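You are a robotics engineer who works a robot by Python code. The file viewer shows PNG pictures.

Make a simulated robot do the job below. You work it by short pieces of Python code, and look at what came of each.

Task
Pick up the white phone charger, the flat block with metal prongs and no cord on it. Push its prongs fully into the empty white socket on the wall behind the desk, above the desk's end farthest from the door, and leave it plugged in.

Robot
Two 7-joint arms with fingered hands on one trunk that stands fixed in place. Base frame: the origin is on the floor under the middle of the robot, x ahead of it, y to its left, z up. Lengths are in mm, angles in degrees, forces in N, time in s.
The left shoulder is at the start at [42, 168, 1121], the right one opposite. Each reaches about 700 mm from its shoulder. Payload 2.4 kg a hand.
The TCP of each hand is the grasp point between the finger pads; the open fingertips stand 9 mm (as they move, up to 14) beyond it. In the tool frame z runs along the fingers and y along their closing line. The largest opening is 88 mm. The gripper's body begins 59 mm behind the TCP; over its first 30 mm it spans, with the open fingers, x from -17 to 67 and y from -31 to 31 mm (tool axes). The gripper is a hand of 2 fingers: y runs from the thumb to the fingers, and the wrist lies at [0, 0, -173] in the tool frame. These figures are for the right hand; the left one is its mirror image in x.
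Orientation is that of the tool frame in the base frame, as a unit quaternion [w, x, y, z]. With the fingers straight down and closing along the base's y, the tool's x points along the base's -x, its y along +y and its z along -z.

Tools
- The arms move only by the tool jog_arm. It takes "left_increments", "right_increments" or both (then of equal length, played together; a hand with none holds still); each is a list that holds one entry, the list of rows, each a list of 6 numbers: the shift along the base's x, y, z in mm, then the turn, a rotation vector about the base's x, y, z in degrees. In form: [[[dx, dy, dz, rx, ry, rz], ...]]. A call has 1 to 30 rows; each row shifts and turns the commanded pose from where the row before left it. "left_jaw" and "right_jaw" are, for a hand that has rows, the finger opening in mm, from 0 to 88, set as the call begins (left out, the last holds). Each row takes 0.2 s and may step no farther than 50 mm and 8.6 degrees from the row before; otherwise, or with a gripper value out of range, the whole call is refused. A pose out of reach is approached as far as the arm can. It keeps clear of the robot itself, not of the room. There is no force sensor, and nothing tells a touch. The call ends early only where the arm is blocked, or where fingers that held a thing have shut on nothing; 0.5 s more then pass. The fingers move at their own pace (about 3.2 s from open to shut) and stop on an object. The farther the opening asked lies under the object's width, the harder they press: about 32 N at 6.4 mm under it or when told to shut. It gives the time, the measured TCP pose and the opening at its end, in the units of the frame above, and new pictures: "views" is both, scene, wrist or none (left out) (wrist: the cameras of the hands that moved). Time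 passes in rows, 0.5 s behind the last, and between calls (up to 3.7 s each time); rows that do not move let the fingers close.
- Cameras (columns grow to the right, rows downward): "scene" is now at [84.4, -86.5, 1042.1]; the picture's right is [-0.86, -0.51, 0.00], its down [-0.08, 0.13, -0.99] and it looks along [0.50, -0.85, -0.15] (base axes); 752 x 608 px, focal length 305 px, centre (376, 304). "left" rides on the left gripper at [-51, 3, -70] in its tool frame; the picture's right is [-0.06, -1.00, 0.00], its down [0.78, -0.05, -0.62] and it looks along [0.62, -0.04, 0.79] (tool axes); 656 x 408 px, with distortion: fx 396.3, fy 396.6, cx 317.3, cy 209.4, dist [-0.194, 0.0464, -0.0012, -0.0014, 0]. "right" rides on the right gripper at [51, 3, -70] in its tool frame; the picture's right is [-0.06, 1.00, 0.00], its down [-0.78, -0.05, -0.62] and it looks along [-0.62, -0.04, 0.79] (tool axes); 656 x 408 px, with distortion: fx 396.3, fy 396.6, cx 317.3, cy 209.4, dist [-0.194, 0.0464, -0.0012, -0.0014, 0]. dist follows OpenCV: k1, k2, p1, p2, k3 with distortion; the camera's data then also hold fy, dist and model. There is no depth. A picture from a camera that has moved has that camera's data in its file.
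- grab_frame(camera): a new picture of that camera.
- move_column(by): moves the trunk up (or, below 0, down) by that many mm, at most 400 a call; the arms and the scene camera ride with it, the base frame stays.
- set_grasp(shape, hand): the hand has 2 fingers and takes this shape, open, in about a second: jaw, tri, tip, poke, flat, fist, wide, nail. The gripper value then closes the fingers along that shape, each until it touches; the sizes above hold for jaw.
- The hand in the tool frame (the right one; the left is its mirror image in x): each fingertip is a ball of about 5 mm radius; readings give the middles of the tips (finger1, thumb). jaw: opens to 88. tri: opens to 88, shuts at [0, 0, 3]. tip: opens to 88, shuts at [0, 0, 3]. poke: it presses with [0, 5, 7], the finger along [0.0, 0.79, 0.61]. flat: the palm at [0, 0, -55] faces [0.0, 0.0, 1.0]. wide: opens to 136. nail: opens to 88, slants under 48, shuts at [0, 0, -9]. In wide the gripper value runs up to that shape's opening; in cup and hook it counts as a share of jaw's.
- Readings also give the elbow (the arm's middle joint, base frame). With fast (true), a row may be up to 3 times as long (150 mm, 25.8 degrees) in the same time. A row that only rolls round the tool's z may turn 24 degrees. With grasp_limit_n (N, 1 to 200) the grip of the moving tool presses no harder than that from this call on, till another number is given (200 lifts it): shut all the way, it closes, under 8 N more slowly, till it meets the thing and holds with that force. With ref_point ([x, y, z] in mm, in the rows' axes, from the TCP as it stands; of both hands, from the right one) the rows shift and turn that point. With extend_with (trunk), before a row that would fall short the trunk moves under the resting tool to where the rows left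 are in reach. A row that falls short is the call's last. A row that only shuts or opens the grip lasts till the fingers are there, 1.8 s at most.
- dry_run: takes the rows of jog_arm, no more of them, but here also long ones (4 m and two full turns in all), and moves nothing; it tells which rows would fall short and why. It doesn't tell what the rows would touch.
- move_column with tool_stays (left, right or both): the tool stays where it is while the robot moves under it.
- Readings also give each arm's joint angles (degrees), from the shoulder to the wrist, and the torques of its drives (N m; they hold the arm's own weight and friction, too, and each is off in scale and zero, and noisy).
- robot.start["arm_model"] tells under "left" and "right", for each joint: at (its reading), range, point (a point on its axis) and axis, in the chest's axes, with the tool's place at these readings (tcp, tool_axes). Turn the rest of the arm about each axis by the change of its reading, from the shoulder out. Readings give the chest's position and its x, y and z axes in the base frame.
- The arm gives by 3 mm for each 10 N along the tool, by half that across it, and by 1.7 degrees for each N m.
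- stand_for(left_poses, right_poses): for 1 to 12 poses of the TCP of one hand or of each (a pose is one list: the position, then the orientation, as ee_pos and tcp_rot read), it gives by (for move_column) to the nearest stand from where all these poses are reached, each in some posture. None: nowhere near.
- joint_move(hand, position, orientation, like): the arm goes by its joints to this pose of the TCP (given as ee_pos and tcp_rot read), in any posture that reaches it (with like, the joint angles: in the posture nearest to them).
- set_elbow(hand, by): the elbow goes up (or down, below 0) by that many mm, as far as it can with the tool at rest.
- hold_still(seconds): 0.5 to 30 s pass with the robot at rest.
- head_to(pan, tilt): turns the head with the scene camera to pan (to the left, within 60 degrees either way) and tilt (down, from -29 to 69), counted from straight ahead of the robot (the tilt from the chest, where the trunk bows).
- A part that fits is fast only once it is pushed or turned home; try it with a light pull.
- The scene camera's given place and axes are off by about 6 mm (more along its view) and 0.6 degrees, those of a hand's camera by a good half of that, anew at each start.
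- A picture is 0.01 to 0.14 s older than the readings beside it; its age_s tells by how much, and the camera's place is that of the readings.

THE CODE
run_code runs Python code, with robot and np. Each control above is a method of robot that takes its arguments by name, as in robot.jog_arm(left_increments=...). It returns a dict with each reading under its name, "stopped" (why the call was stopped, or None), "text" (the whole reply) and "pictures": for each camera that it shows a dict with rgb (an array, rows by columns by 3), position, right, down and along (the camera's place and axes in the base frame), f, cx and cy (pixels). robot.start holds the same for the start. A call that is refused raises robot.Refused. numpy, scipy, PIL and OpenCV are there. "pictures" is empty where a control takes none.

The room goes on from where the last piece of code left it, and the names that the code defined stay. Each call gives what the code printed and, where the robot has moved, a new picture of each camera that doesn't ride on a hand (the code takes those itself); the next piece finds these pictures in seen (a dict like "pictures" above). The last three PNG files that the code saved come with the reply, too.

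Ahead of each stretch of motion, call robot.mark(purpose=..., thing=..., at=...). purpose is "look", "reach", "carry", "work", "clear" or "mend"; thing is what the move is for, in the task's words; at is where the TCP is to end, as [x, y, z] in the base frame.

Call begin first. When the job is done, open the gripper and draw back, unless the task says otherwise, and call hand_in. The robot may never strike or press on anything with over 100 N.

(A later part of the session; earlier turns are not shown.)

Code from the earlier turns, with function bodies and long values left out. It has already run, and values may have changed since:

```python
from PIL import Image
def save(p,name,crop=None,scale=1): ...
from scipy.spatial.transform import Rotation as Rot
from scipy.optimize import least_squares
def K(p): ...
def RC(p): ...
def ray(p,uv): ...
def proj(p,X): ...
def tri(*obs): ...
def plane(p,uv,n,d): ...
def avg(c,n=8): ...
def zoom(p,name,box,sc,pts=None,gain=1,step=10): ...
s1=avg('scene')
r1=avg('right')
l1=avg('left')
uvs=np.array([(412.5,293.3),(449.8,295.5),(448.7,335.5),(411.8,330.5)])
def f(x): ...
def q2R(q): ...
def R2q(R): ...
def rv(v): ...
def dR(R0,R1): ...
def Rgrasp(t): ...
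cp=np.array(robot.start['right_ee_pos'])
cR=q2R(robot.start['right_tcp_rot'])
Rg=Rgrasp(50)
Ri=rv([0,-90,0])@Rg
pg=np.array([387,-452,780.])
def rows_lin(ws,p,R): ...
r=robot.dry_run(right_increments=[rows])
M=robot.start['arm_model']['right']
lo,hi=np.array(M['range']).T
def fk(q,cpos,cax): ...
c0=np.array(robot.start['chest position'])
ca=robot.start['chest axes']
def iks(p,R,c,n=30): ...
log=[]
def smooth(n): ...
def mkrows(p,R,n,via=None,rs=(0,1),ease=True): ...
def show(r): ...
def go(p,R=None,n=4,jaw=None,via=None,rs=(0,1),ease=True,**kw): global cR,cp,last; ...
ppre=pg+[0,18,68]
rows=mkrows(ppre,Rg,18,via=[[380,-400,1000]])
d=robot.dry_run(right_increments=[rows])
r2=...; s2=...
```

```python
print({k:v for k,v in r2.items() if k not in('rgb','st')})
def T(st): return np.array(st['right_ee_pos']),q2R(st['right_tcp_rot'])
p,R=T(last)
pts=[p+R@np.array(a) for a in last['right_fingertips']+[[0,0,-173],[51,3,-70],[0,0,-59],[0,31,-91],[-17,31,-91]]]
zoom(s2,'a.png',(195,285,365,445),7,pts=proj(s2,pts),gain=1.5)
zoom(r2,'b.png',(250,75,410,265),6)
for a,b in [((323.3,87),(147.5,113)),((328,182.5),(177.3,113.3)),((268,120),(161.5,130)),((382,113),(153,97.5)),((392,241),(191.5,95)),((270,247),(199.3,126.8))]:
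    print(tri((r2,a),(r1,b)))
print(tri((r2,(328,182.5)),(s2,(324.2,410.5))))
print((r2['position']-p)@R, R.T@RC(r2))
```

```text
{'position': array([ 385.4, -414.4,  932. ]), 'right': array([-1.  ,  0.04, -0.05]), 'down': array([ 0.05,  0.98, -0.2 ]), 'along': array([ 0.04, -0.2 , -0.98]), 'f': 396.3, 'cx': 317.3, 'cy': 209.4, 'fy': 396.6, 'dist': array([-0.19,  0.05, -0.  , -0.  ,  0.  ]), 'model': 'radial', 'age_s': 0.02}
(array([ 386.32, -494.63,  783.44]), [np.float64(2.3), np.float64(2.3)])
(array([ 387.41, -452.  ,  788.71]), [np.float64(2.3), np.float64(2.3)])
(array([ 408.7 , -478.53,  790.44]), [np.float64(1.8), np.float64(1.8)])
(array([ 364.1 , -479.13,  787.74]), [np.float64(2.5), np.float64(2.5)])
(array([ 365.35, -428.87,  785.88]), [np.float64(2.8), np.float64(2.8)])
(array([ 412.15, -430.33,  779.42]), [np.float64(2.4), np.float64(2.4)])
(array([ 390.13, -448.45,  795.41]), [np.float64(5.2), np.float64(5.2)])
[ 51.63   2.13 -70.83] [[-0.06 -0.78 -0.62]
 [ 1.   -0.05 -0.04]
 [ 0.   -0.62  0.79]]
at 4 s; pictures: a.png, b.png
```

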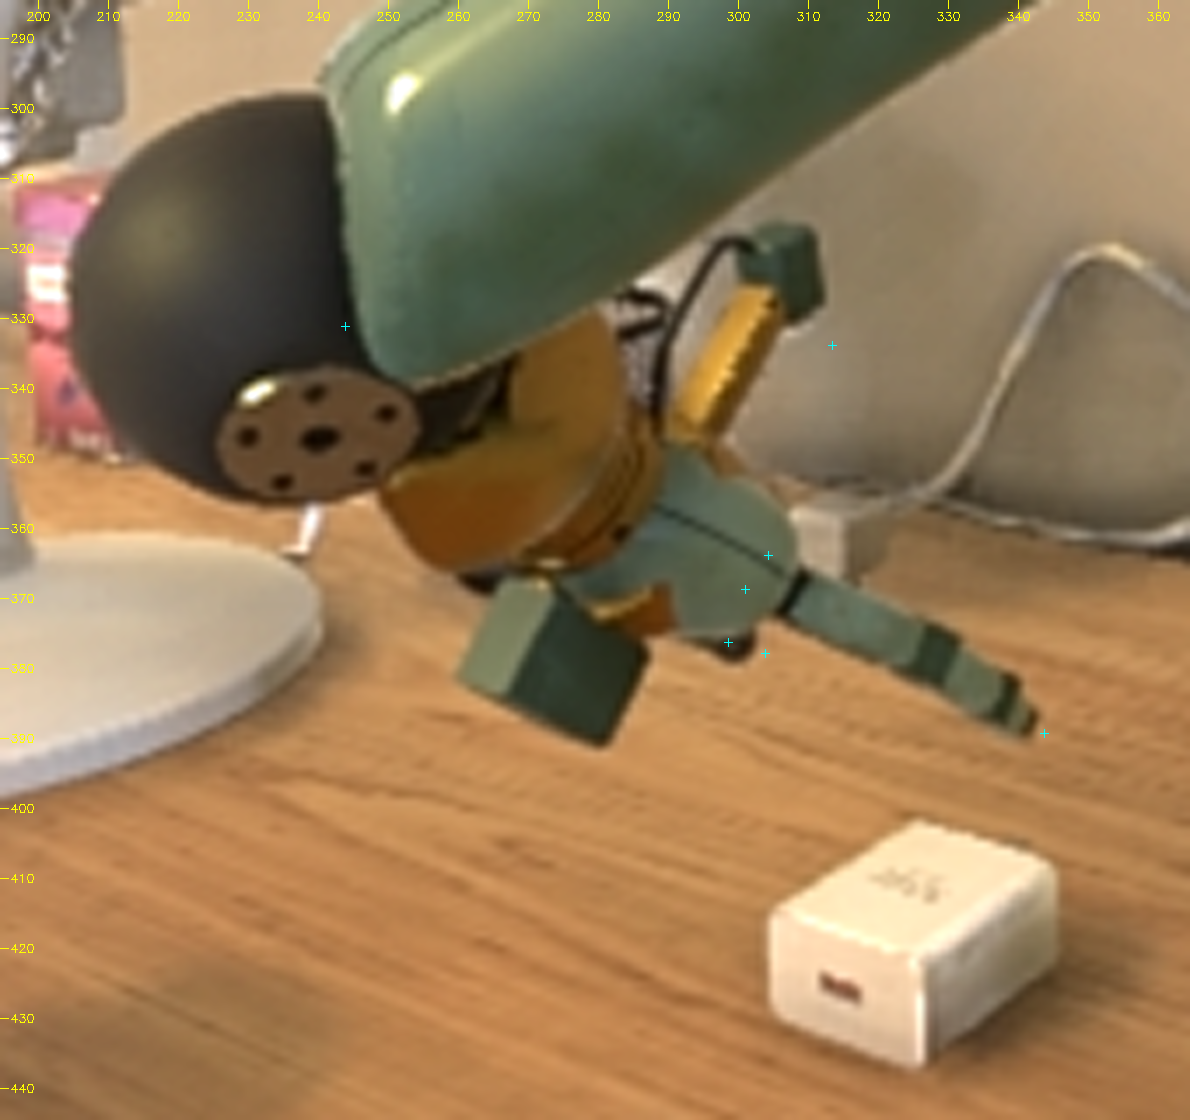

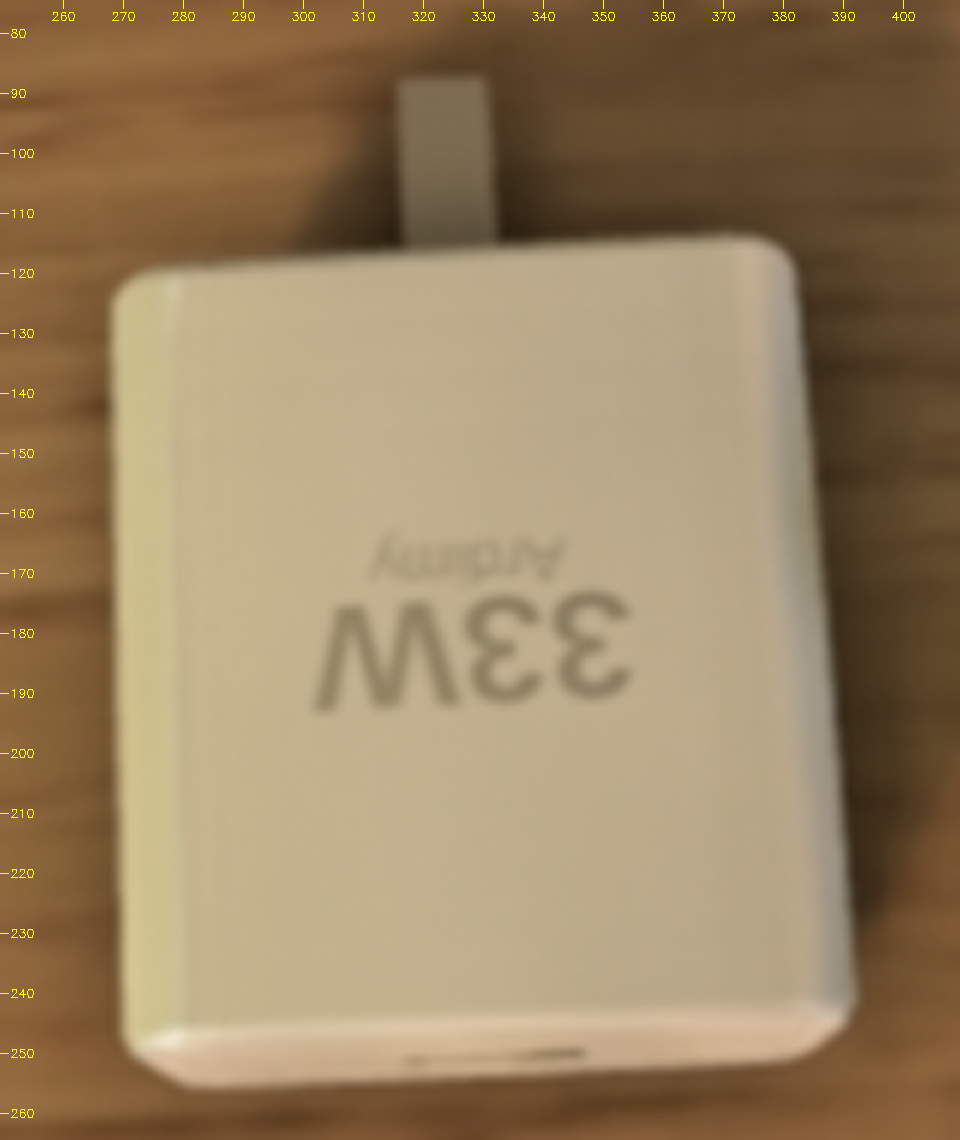

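```python
l2=avg('left')
r1['st']=robot.start
tips=lambda st:[T(st)[0]+T(st)[1]@np.array(a) for a in st['right_fingertips']]
print(proj(r2,tips(last)),proj(r1,tips(robot.start)),proj(s1,tips(robot.start)))
for yy in [0,15,30]:
    print('block',(plane(s2,(280,391),[1,0,0],p[0]-yy)-p)@R,plane(s2,(280,391),[1,0,0],p[0]-yy))
ims=[]
for q,box in [(r2,(110,150,210,250)),(r2,(470,135,570,235)),(r1,(80,150,180,250)),(r1,(500,135,600,235))]:
    zoom(q,'t.png',box,6,pts=proj(q,tips(q['st'])),gain=1.6);ims.append(np.array(Image.open('t.png')))
Image.fromarray(np.vstack([np.hstack(ims[:2]),np.hstack(ims[2:])])).save('a.png')
zoom(l2,'b.png',(356,0,656,200),4,step=20,pts=proj(l2,pts))
import os;os.remove('t.png')
```

```text
[[492.76 180.92]
 [148.66 198.15]] [[530.91 175.64]
 [120.04 201.01]] [[240.01  12.35]
 [345.6   92.81]]
block [-39.31   0.46 -77.92] [ 387.5  -350.46  866.97]
block [-40.98  15.53 -93.51] [ 372.5  -337.37  875.7 ]
block [ -42.65   30.59 -109.1 ] [ 357.5  -324.27  884.44]
at 4 s; pictures: a.png, b.png
```

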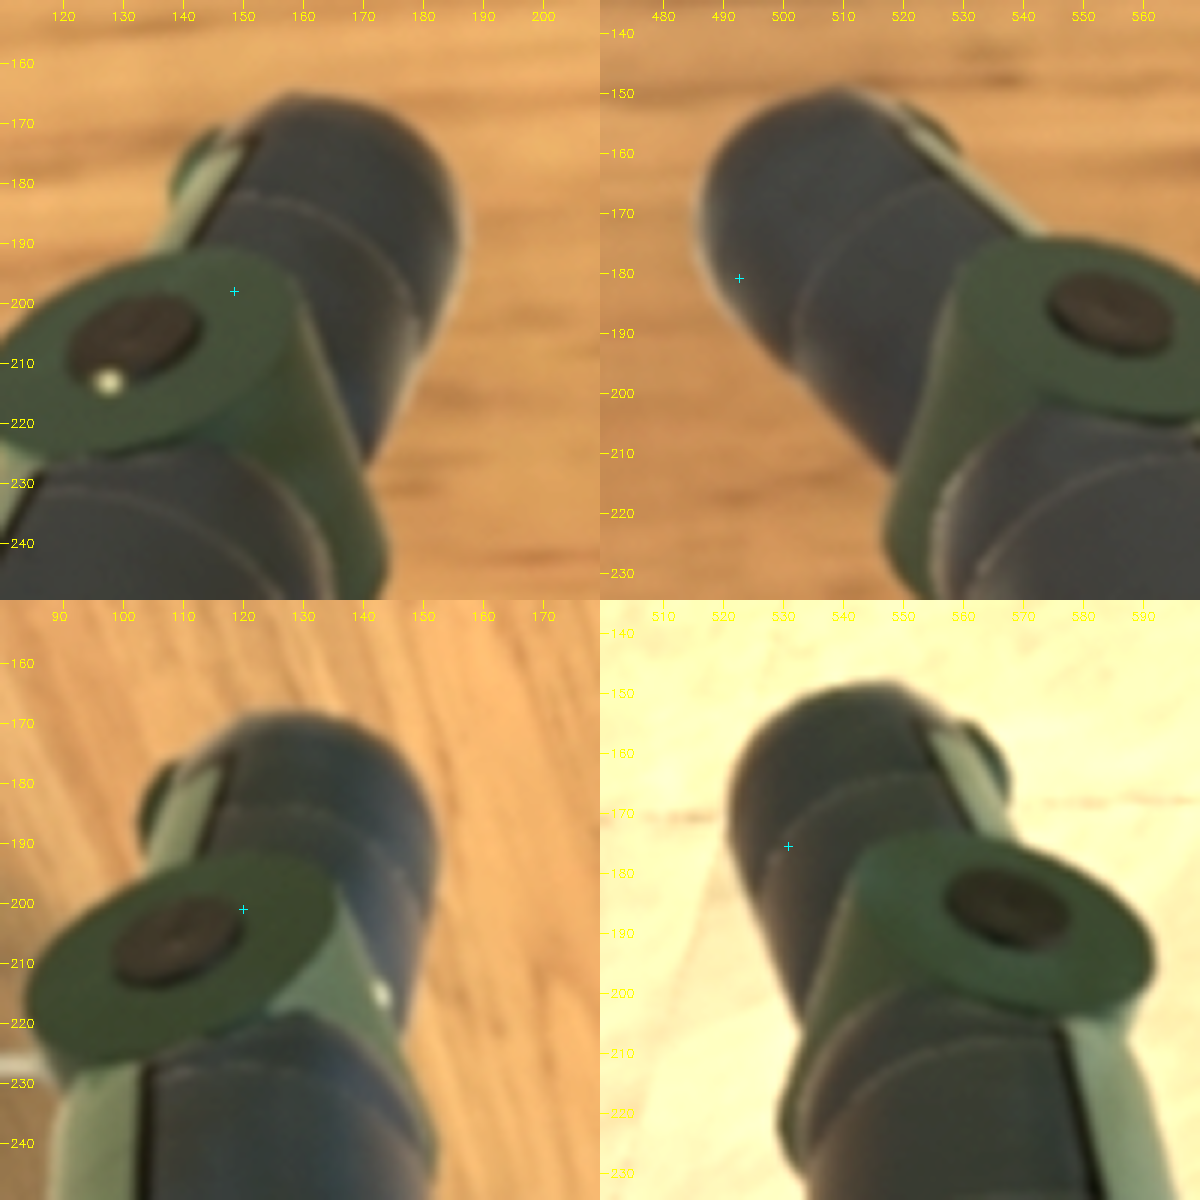

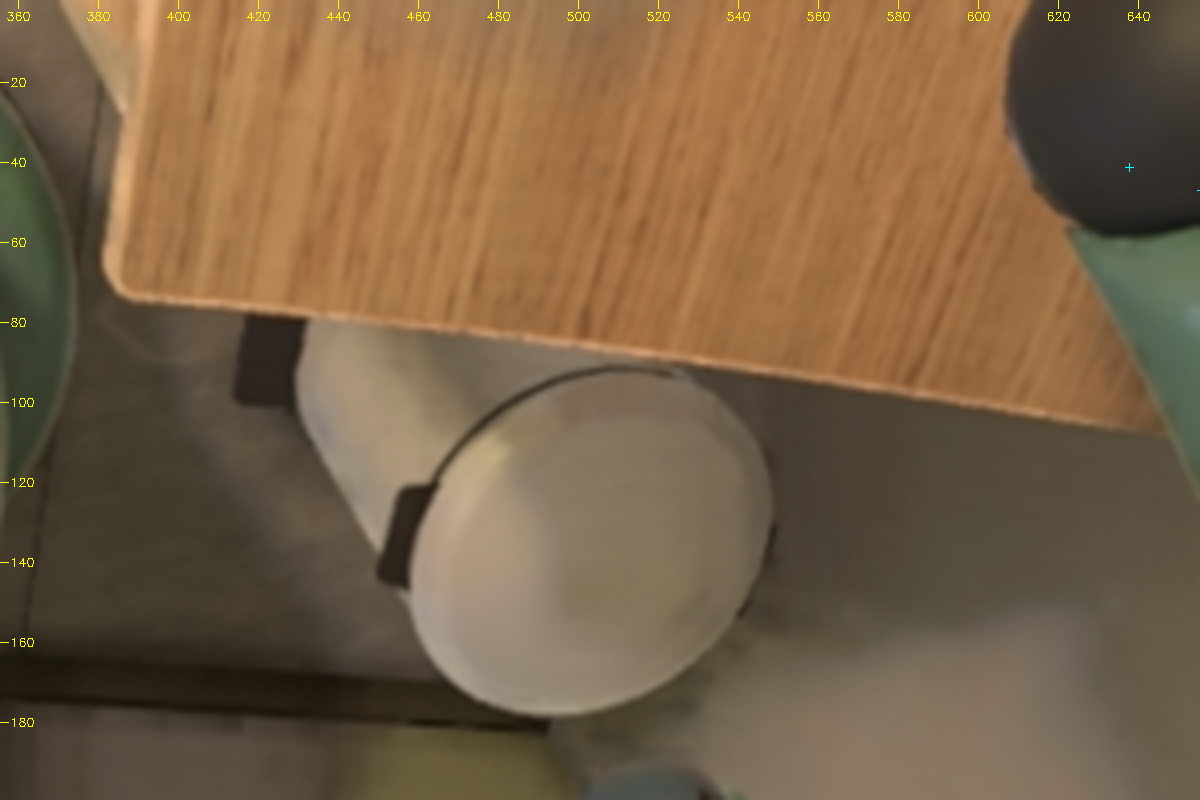

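```python
def corr(p,e):
    q=dict(p);R=RC(p);q['position']=p['position']+R@e[:3];R2=R@rv(e[3:6])
    q['right'],q['down'],q['along']=R2.T;return q
st2=last
ltips=[np.array(robot.start['left_ee_pos'])+q2R(robot.start['left_tcp_rot'])@np.array(a) for a in robot.start['left_fingertips']]
def model(x):
    cx,cy,zd,yaw,W,L,H=x[18:25];Rz=rv([0,0,yaw]);c=np.array([cx,cy,zd+H/2])
    return lambda a,b,h,off=(0,0,0):c+Rz@(np.array([a*W/2,b*L/2,h*H/2])+off)
def res(x,v=False):
    es,er,el=x[:6],x[6:12],x[12:18];S1,S2,R1,R2,L1=corr(s1,es),corr(s2,es),corr(r1,er),corr(r2,er),corr(l1,el)
    C=model(x);o=[]
    def ob(p,X,uv,sg):
        d=(proj(p,X)[0]-uv);o.extend(d/sg)
        if v:print(uv,d)
    k=1.2
    for (a,b,h),us,ur in [((-1,1,1),(325.3,420.3),(191.5,95)),((1,1,1),(304.3,413.6),(199.3,126.5)),((1,-1,1),(325.5,401.3),(161.7,129.5)),((-1,-1,1),(344.8,407),(153.3,97.7)),((-1,1,-1),(325.5,437),(196.7,87.8)),((1,1,-1),(305,429.5),(204.3,117.5))]:
        X=C(a,b,h,(-a*k,-b*.5,-h*k));ob(S1,X,us,.7);ob(R1,X,ur,.7)
    for (a,b,h),u in [((1,-1,1),(271,120.5)),((-1,-1,1),(379,115)),((-1,1,1),(390,243)),((1,1,1),(272,248.5)),((1,1,-1),(281,255.5)),((-1,1,-1),(382,250.5))]:
        ob(R2,C(a,b,h,(-a*k,-b*.5,-h*k)),u,1.5)
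    X=C(0,1,0);ob(S1,X,(314.4,425.2),.4);ob(R1,X,(198.3,107.5),.6);ob(R2,X,(331.5,250.7),1)
    X=C(0,-1,0,(0,-x[25],7.1));ob(R2,X,(323.2,87.2),.5);ob(R1,X,(147.5,113),.6)
    ob(L1,C(-1,1,1,(k,-.5,-k)),(631.5,19.5),1);ob(L1,C(-1,1,-1,(k,-.5,k)),(618,15),1)
    for q,st,uvs,sg in [(R2,st2,[(507.5,170.5),(165,186.5)],4),(R1,robot.start,[(543.5,170),(130.5,190)],4),(S1,robot.start,[(234.5,10.5),(340,90)],1.5)]:
        for X,uv in zip(tips(st),uvs):ob(q,X,uv,sg)
    ob(S2,tips(st2)[0],(340,387),1);ob(S2,tips(st2)[1],(299.5,376),1)
    for X,uv in zip(ltips,[(106,191),(520,213)]):ob(L1,X,uv,5)
    # desk edges
    zd=x[20];xe,yf,yb,dy=x[26:30];Rz=rv([0,0,dy])
    for q,uv,ax,val in [(S1,(455.5,385),0,xe),(S1,(280,606),0,xe),(S1,(370,490),0,xe),(R1,(0,23),0,xe),(R1,(100,4),0,xe),(L1,(500,87),0,xe),(L1,(650,109),0,xe),(R2,(561,0),0,xe),(R2,(620,245),0,xe),(S1,(0,510),1,yf),(S1,(50,595),1,yf),(R1,(427,0),1,yf),(R1,(392,400),1,yf),(L1,(390,0),1,yf),(S1,(455,385),1,yb),(S1,(400,373),1,yb),(S1,(360,364),1,yb),(R1,(0,105),1,yb),(R1,(35,175),1,yb)]:
        d=(plane(q,uv,[0,0,1],zd)@Rz)[ax]-val;o.append(d/3)
        if v:print('edge',uv,round(d,1))
    o.extend(es/[3.5,3.5,6,.4,.4,.4]);o.extend(er/[2,2,3,.25,.25,.25]);o.extend(el/[2,2,3,.25,.25,.25])
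    return np.array(o)
x0=np.r_[np.zeros(18),387,-450,765,0,43,50,28,16,250,-133,-720,0]
o=least_squares(res,x0,loss='soft_l1');X1=o.x;res(X1,True)
sd=np.sqrt(np.diag(np.linalg.inv(o.jac.T@o.jac)))
print(X1[:18].reshape(3,6),X1[18:],sd[:18].reshape(3,6),sd[18:],sep='\n')
S1=corr(s1,X1[:6])
def f(x):
    c=x[:3];a=np.array([1,0,0]);z=np.array([0,0,1])
    return (proj(S1,[c+43*a+43*z,c-43*a+43*z,c-43*a-43*z,c+43*a-43*z])-uvs).ravel()
o=least_squares(f,[300,-700,900]);print(o.x)
```

```text
(325.3, 420.3) [-0.11  0.69]
(191.5, 95) [0.09 0.09]
(304.3, 413.6) [ 0.2  -0.15]
(199.3, 126.5) [-0.31 -0.06]
(325.5, 401.3) [-0.4 -0.2]
(161.7, 129.5) [ 0.45 -0.05]
(344.8, 407) [0.13 0.48]
(153.3, 97.7) [0.02 1.12]
(325.5, 437) [-0.08  0.14]
(196.7, 87.8) [ 0.33 -0.68]
(305, 429.5) [-0.1  -0.55]
(204.3, 117.5) [-0.47 -0.06]
(271, 120.5) [-0.88 -0.24]
(379, 115) [ 0.48 -0.6 ]
(390, 243) [-0.08  0.09]
(272, 248.5) [-0.2  0. ]
(281, 255.5) [ 0.76 -0.45]
(382, 250.5) [-0.38  0.01]
(314.4, 425.2) [0.15 0.02]
(198.3, 107.5) [ 0.02 -0.8 ]
(331.5, 250.7) [-0.25  0.29]
(323.2, 87.2) [0.11 0.02]
(147.5, 113) [-0.05  0.46]
(631.5, 19.5) [ 0.07 -0.08]
(618, 15) [-0.12 -0.57]
(507.5, 170.5) [-1.21  1.02]
(165, 186.5) [-4.33  2.53]
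(543.5, 170) [ 0.29 -3.61]
(130.5, 190) [0.84 2.08]
(234.5, 10.5) [-0.24 -0.19]
(340, 90) [0.72 1.36]
(340, 387) [-0.82 -0.01]
(299.5, 376) [ 0.43 -0.54]
(106, 191) [1.12 0.89]
(520, 213) [-0.08 -2.09]
edge (455.5, 385) -1.2
edge (280, 606) 0.7
edge (370, 490) 2.4
edge (0, 23) -5.7
edge (100, 4) -2.9
edge (500, 87) 2.2
edge (650, 109) 0.7
edge (561, 0) -0.1
edge (620, 245) 1.1
edge (0, 510) -2.3
edge (50, 595) -1.1
edge (427, 0) -1.5
edge (392, 400) 5.8
edge (390, 0) 1.8
edge (455, 385) 1.7
edge (400, 373) 1.3
edge (360, 364) -0.8
edge (0, 105) -0.4
edge (35, 175) -1.8
[[ 6.28  3.76 -2.5   0.17 -0.05 -0.56]
 [-3.47  2.18  0.54  0.02  0.12  0.07]
 [ 1.02 -1.59 -0.    0.1   0.11 -0.1 ]]
[ 390.06 -454.38  757.71   -0.34   46.03   52.17   29.65   16.46  244.63 -138.79 -742.87    0.67]
[[1.61 2.11 1.13 0.23 0.24 0.24]
 [0.71 0.64 0.94 0.14 0.12 0.21]
 [1.   0.95 1.41 0.21 0.18 0.19]]
[0.48 0.74 1.42 0.31 0.52 0.6  0.92 0.55 3.49 3.36 4.02 0.39]
[ 310.22 -716.42  917.66]
at 4 s; pictures: none, as the robot has not moved
```

```python
robot.mark(purpose='reach',thing='white phone charger',at=[390,-461,775])
go([389.7,-456.5,793],Rg,4,jaw=62)
r3=avg('right');r3['st']=last;s3=avg('scene');s3['st']=last
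C=model(X1);k=1.2
R3=corr(r3,X1[6:12])
zoom(r3,'a.png',(0,0,656,408),2,step=50,pts=proj(R3,[C(a,b,1,(-a*k,-b*.5,-k)) for a in(-1,1) for b in(-1,1)]+[C(0,-1,0,(0,-X1[25],7.1))]+tips(last)))
zoom(r3,'b.png',(220,0,440,270),4.5)
print(r3['position'])
```

```text
stopped None
time 6.3
right_ee_pos [388.2, -456.5, 792.1]
right_tcp_rot [0.298, 0.642, -0.64, 0.299]
right_opening 62.0
right_fingertips [[-0.3, 36.5, 3.9], [-0.1, -37.7, 2.6]]
right_joint angles [83.9, 56.2, -122.1, 80.5, 45.7, -79.5, -133.0]
right_joint torques [6.51, 1.94, 2.44, 0.28, -0.11, -0.15, -0.01]
right_elbow [206.3, -380.2, 1072.3]
chest position [26.4, -2.3, 1121.5]
err [-1.5  0.  -0.9] [ 0.06 -0.    0.18]
[ 385.4 -435.   877.4]
at 6 s; pictures: scene, a.png, b.png
```

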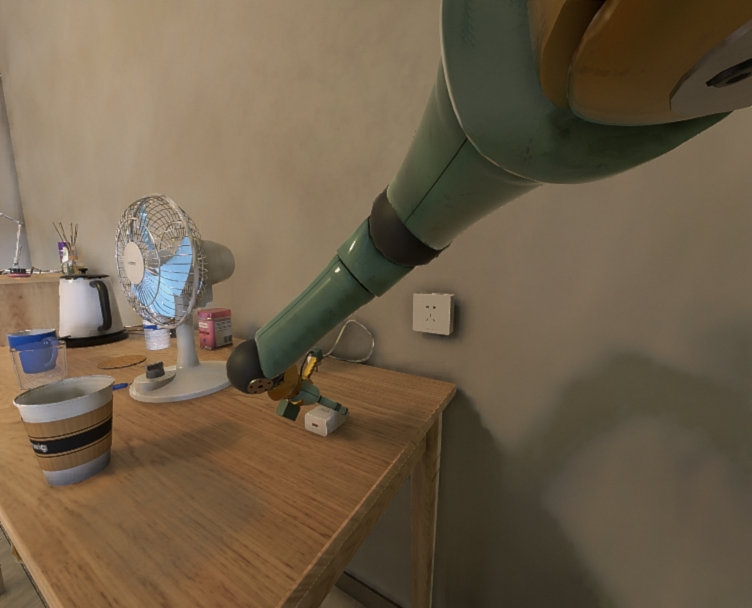

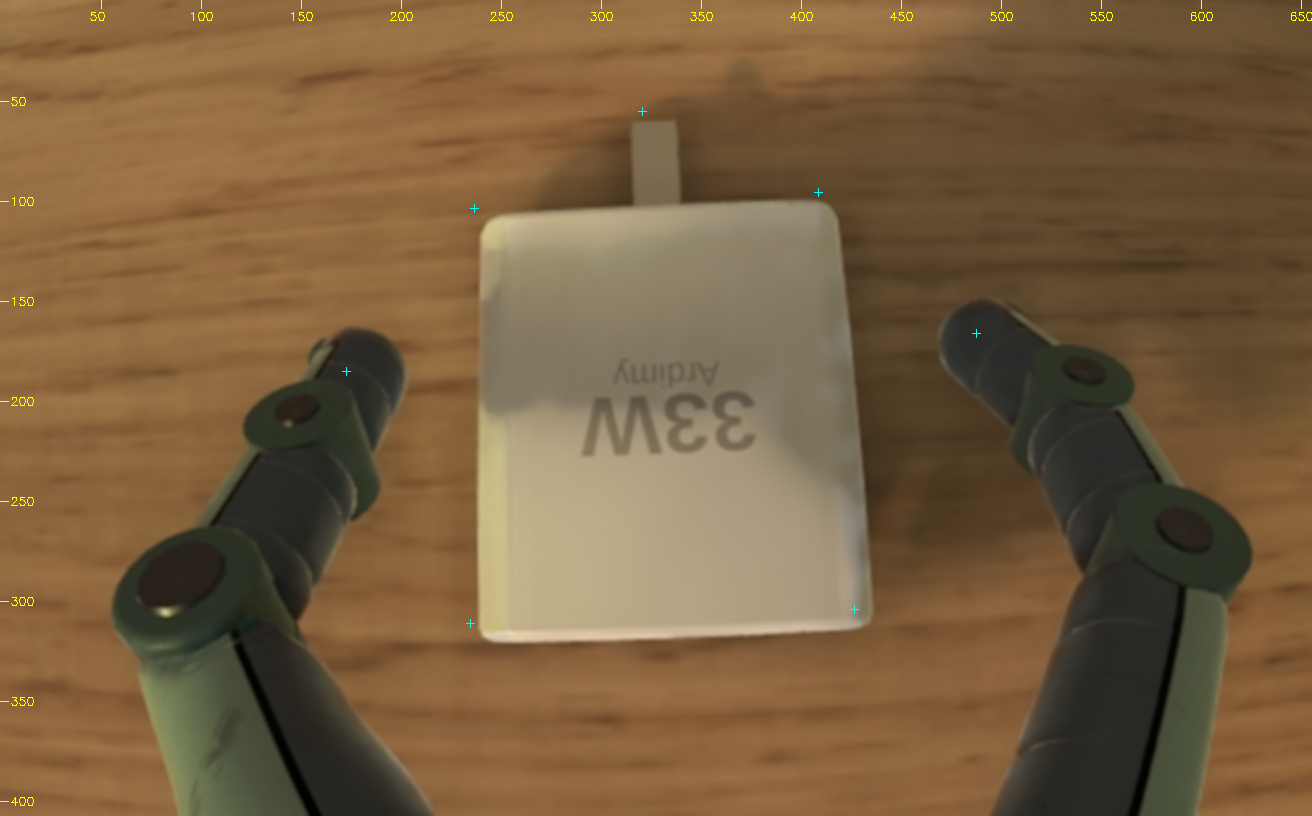

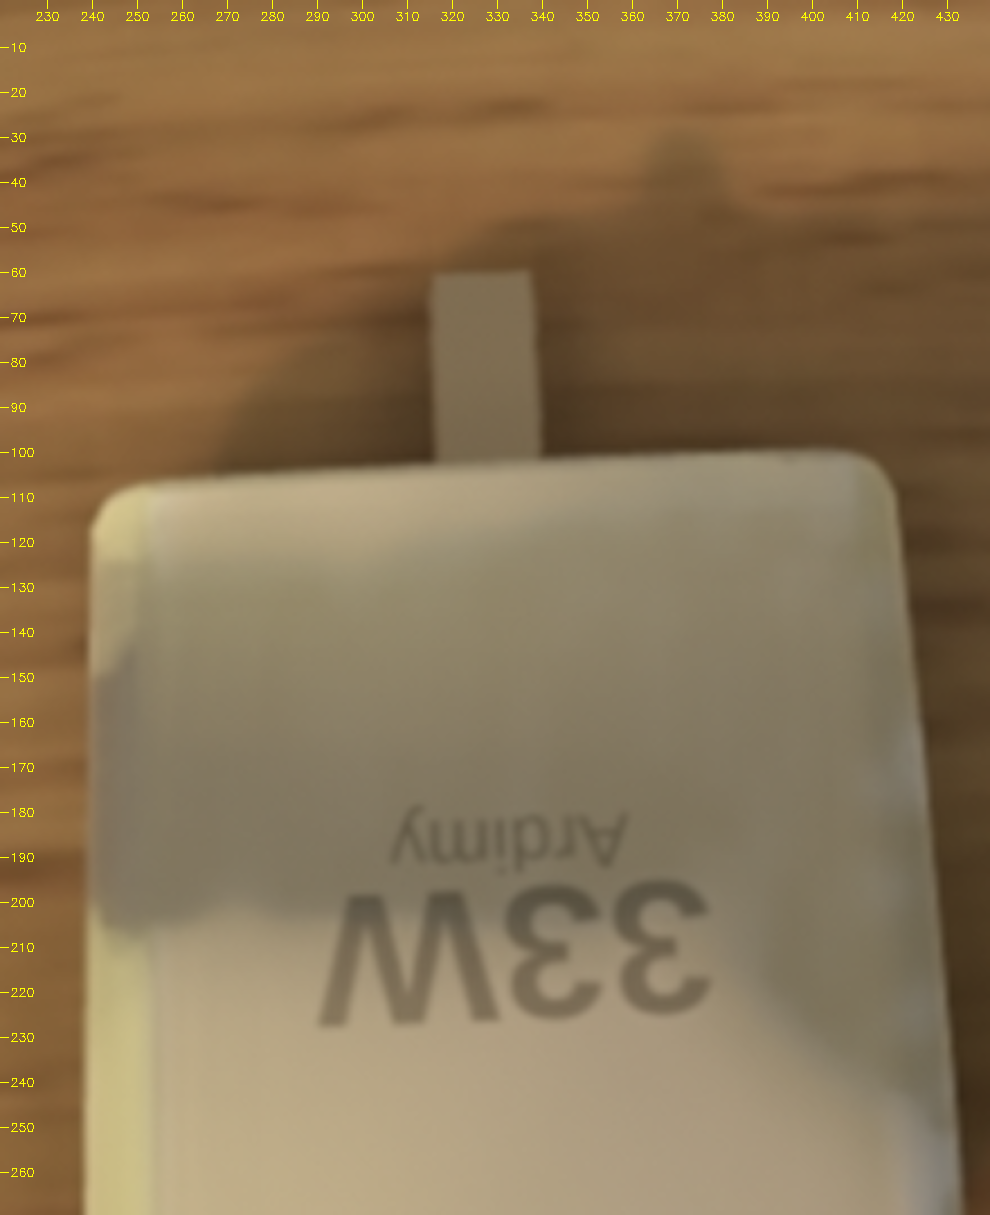

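```python
go([389.7,-460.8,775.5],Rg,2)
r4=avg('right');r4['st']=last
go(cp,Rg,1,jaw=0)
r5=avg('right');r5['st']=last;s5=avg('scene');s5['st']=last
zoom(r4,'a.png',(0,0,656,408),2,step=50)
zoom(r5,'b.png',(0,0,656,408),2,step=50)
zoom(s5,'c.png',(270,370,370,450),10,gain=1.4)
```

```text
stopped None
time 7.2
right_ee_pos [390.1, -460.3, 776.5]
right_tcp_rot [0.298, 0.642, -0.64, 0.299]
right_opening 62.0
right_fingertips [[-0.3, 36.5, 3.9], [-0.1, -37.7, 2.6]]
right_joint angles [81.0, 54.4, -122.0, 76.4, 45.7, -76.7, -132.5]
right_joint torques [5.83, 2.16, 2.41, -0.14, -0.14, -0.05, -0.05]
right_elbow [208.7, -374.7, 1063.6]
chest position [26.5, -2.3, 1121.5]
err [0.4 0.5 1. ] [ 0.06 -0.    0.18]
stopped None
time 8.9
right_ee_pos [390.0, -460.8, 776.0]
right_tcp_rot [0.298, 0.642, -0.64, 0.299]
right_opening 38.8
right_fingertips [[0.3, 23.4, 3.2], [0.0, -26.6, 3.0]]
right_joint angles [80.9, 54.3, -122.0, 76.2, 45.7, -76.6, -132.5]
right_joint torques [6.48, 2.0, 2.37, 0.2, -0.17, -0.18, -0.02]
right_elbow [208.7, -374.7, 1063.6]
chest position [26.5, -2.3, 1121.4]
err [0.3 0.  0.5] [ 0.06 -0.    0.18]
at 9 s; pictures: scene, a.png, b.png, c.png
```

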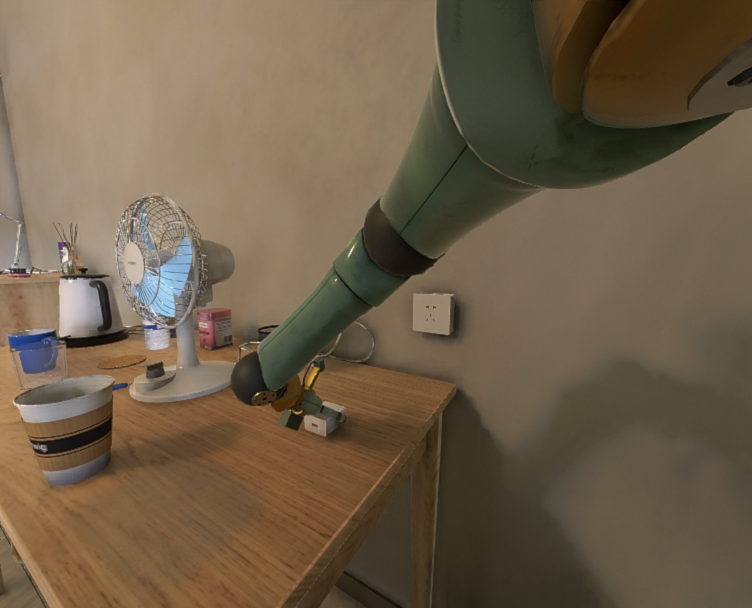

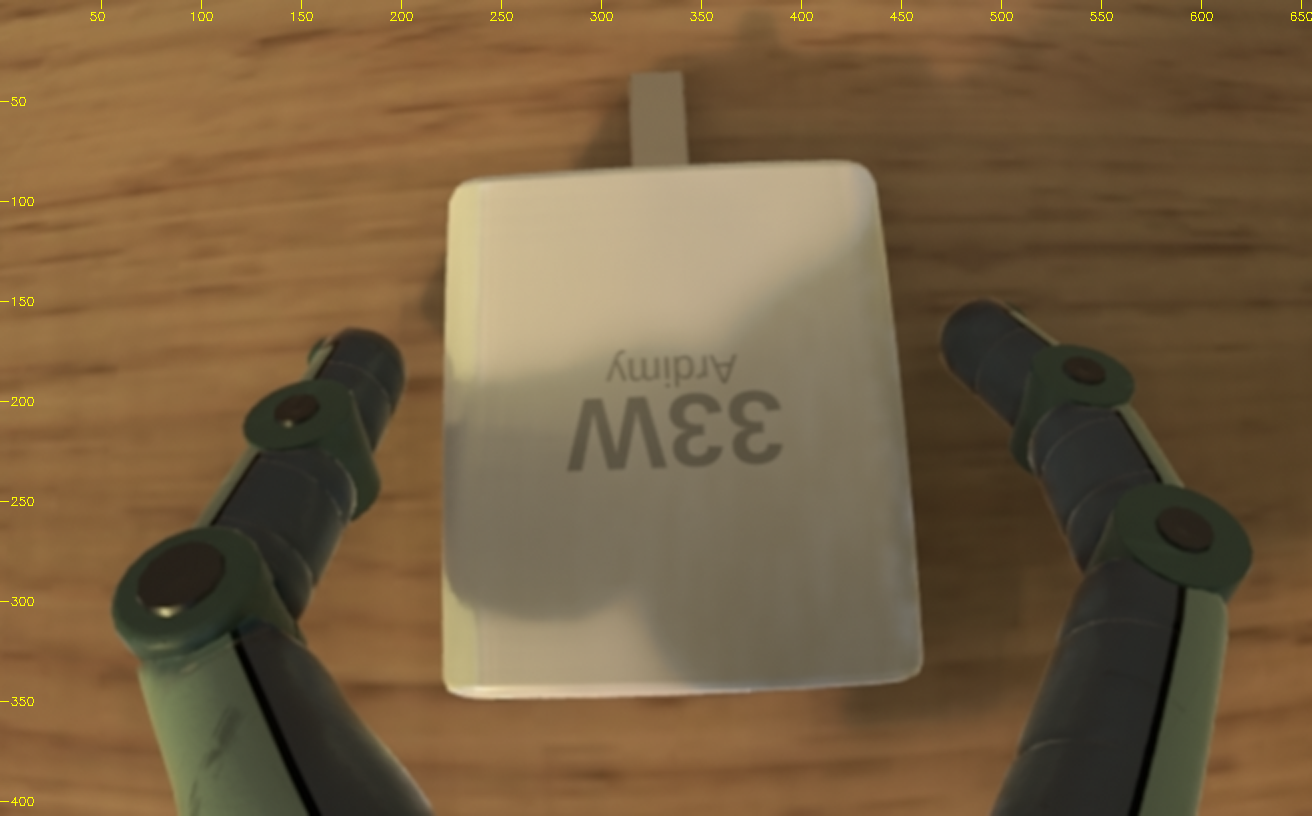

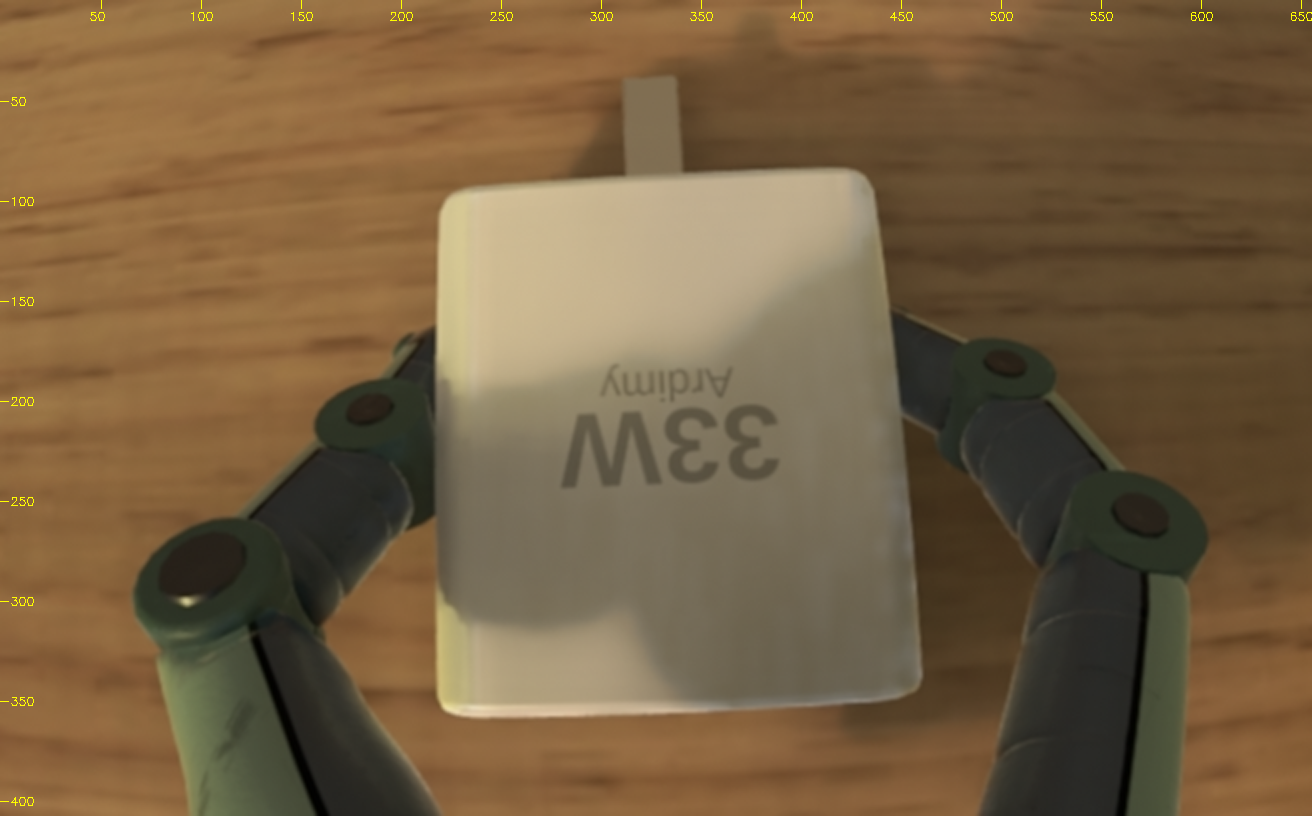

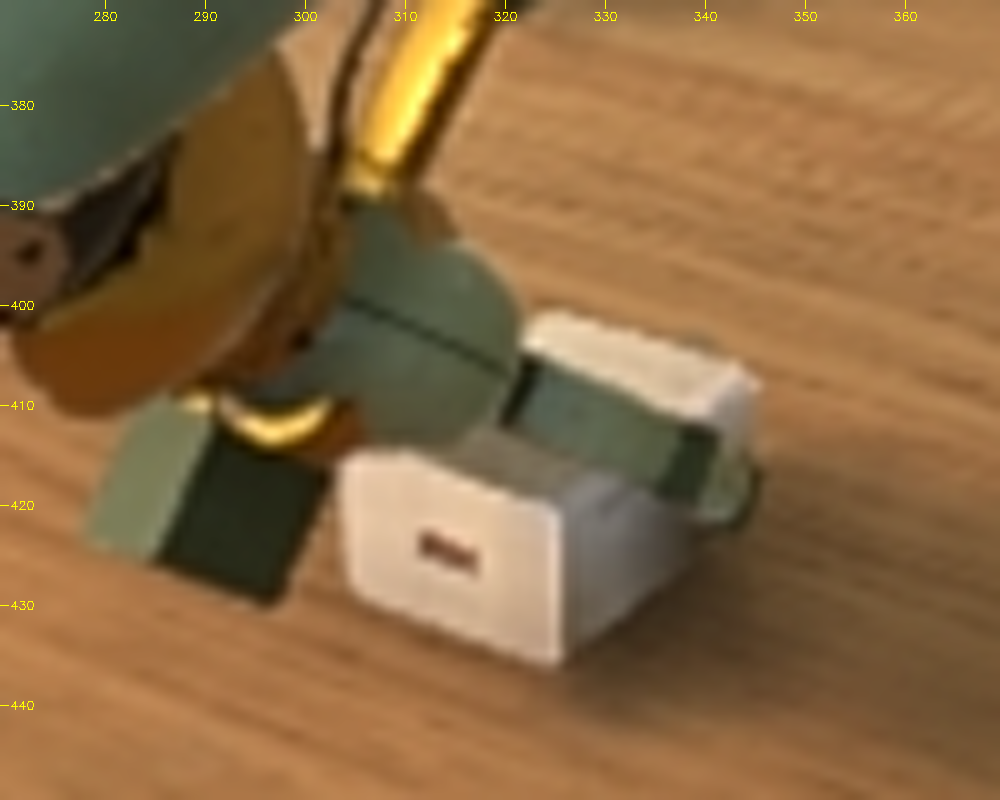

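```python
pso=np.array([308,-646,932.]);via=[[390,-460,880],[320,-520,932]]
rows=mkrows(pso,Ri,18,via=via,rs=(0.08,0.97))
print(np.linalg.norm(np.array(rows)[:,:3],axis=1).max(),np.linalg.norm(np.array(rows)[:,3:],axis=1).max())
d=robot.dry_run(right_increments=[rows]);print(d['text'])
if 'every row is in reach' in d['text']:
    robot.mark(purpose='carry',thing='white phone charger',at=pso.tolist())
    go(pso,Ri,18,via=via,rs=(0.08,0.97))
    r6=avg('right');r6['st']=last;s6=avg('scene');s6['st']=last
    zoom(r6,'a.png',(0,0,656,408),2,step=50)
    zoom(s6,'b.png',(390,260,510,370),9,gain=1.4)
```

```text
20.295508731472676 7.4212789568594815
every row is in reach
right fingertips at the last pose, as now bent (base frame): [[309.0, -648.0, 910.0], [309.0, -648.0, 960.0]]
stopped None
time 12.9
right_ee_pos [306.5, -645.1, 932.4]
right_tcp_rot [0.243, -0.244, 0.665, -0.663]
right_opening 38.8
right_fingertips [[0.3, 23.4, 3.2], [0.0, -26.6, 3.0]]
right_joint angles [87.9, 98.1, -127.0, 85.9, -39.3, -53.7, -30.9]
right_joint torques [1.09, 1.48, 3.08, 0.26, -0.05, -0.3, -0.09]
right_elbow [24.6, -441.1, 1104.3]
chest position [25.8, -2.4, 1121.6]
err [-1.5  0.9  0.4] [0.12 0.13 0.28]
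at 13 s; pictures: scene, a.png, b.png
```

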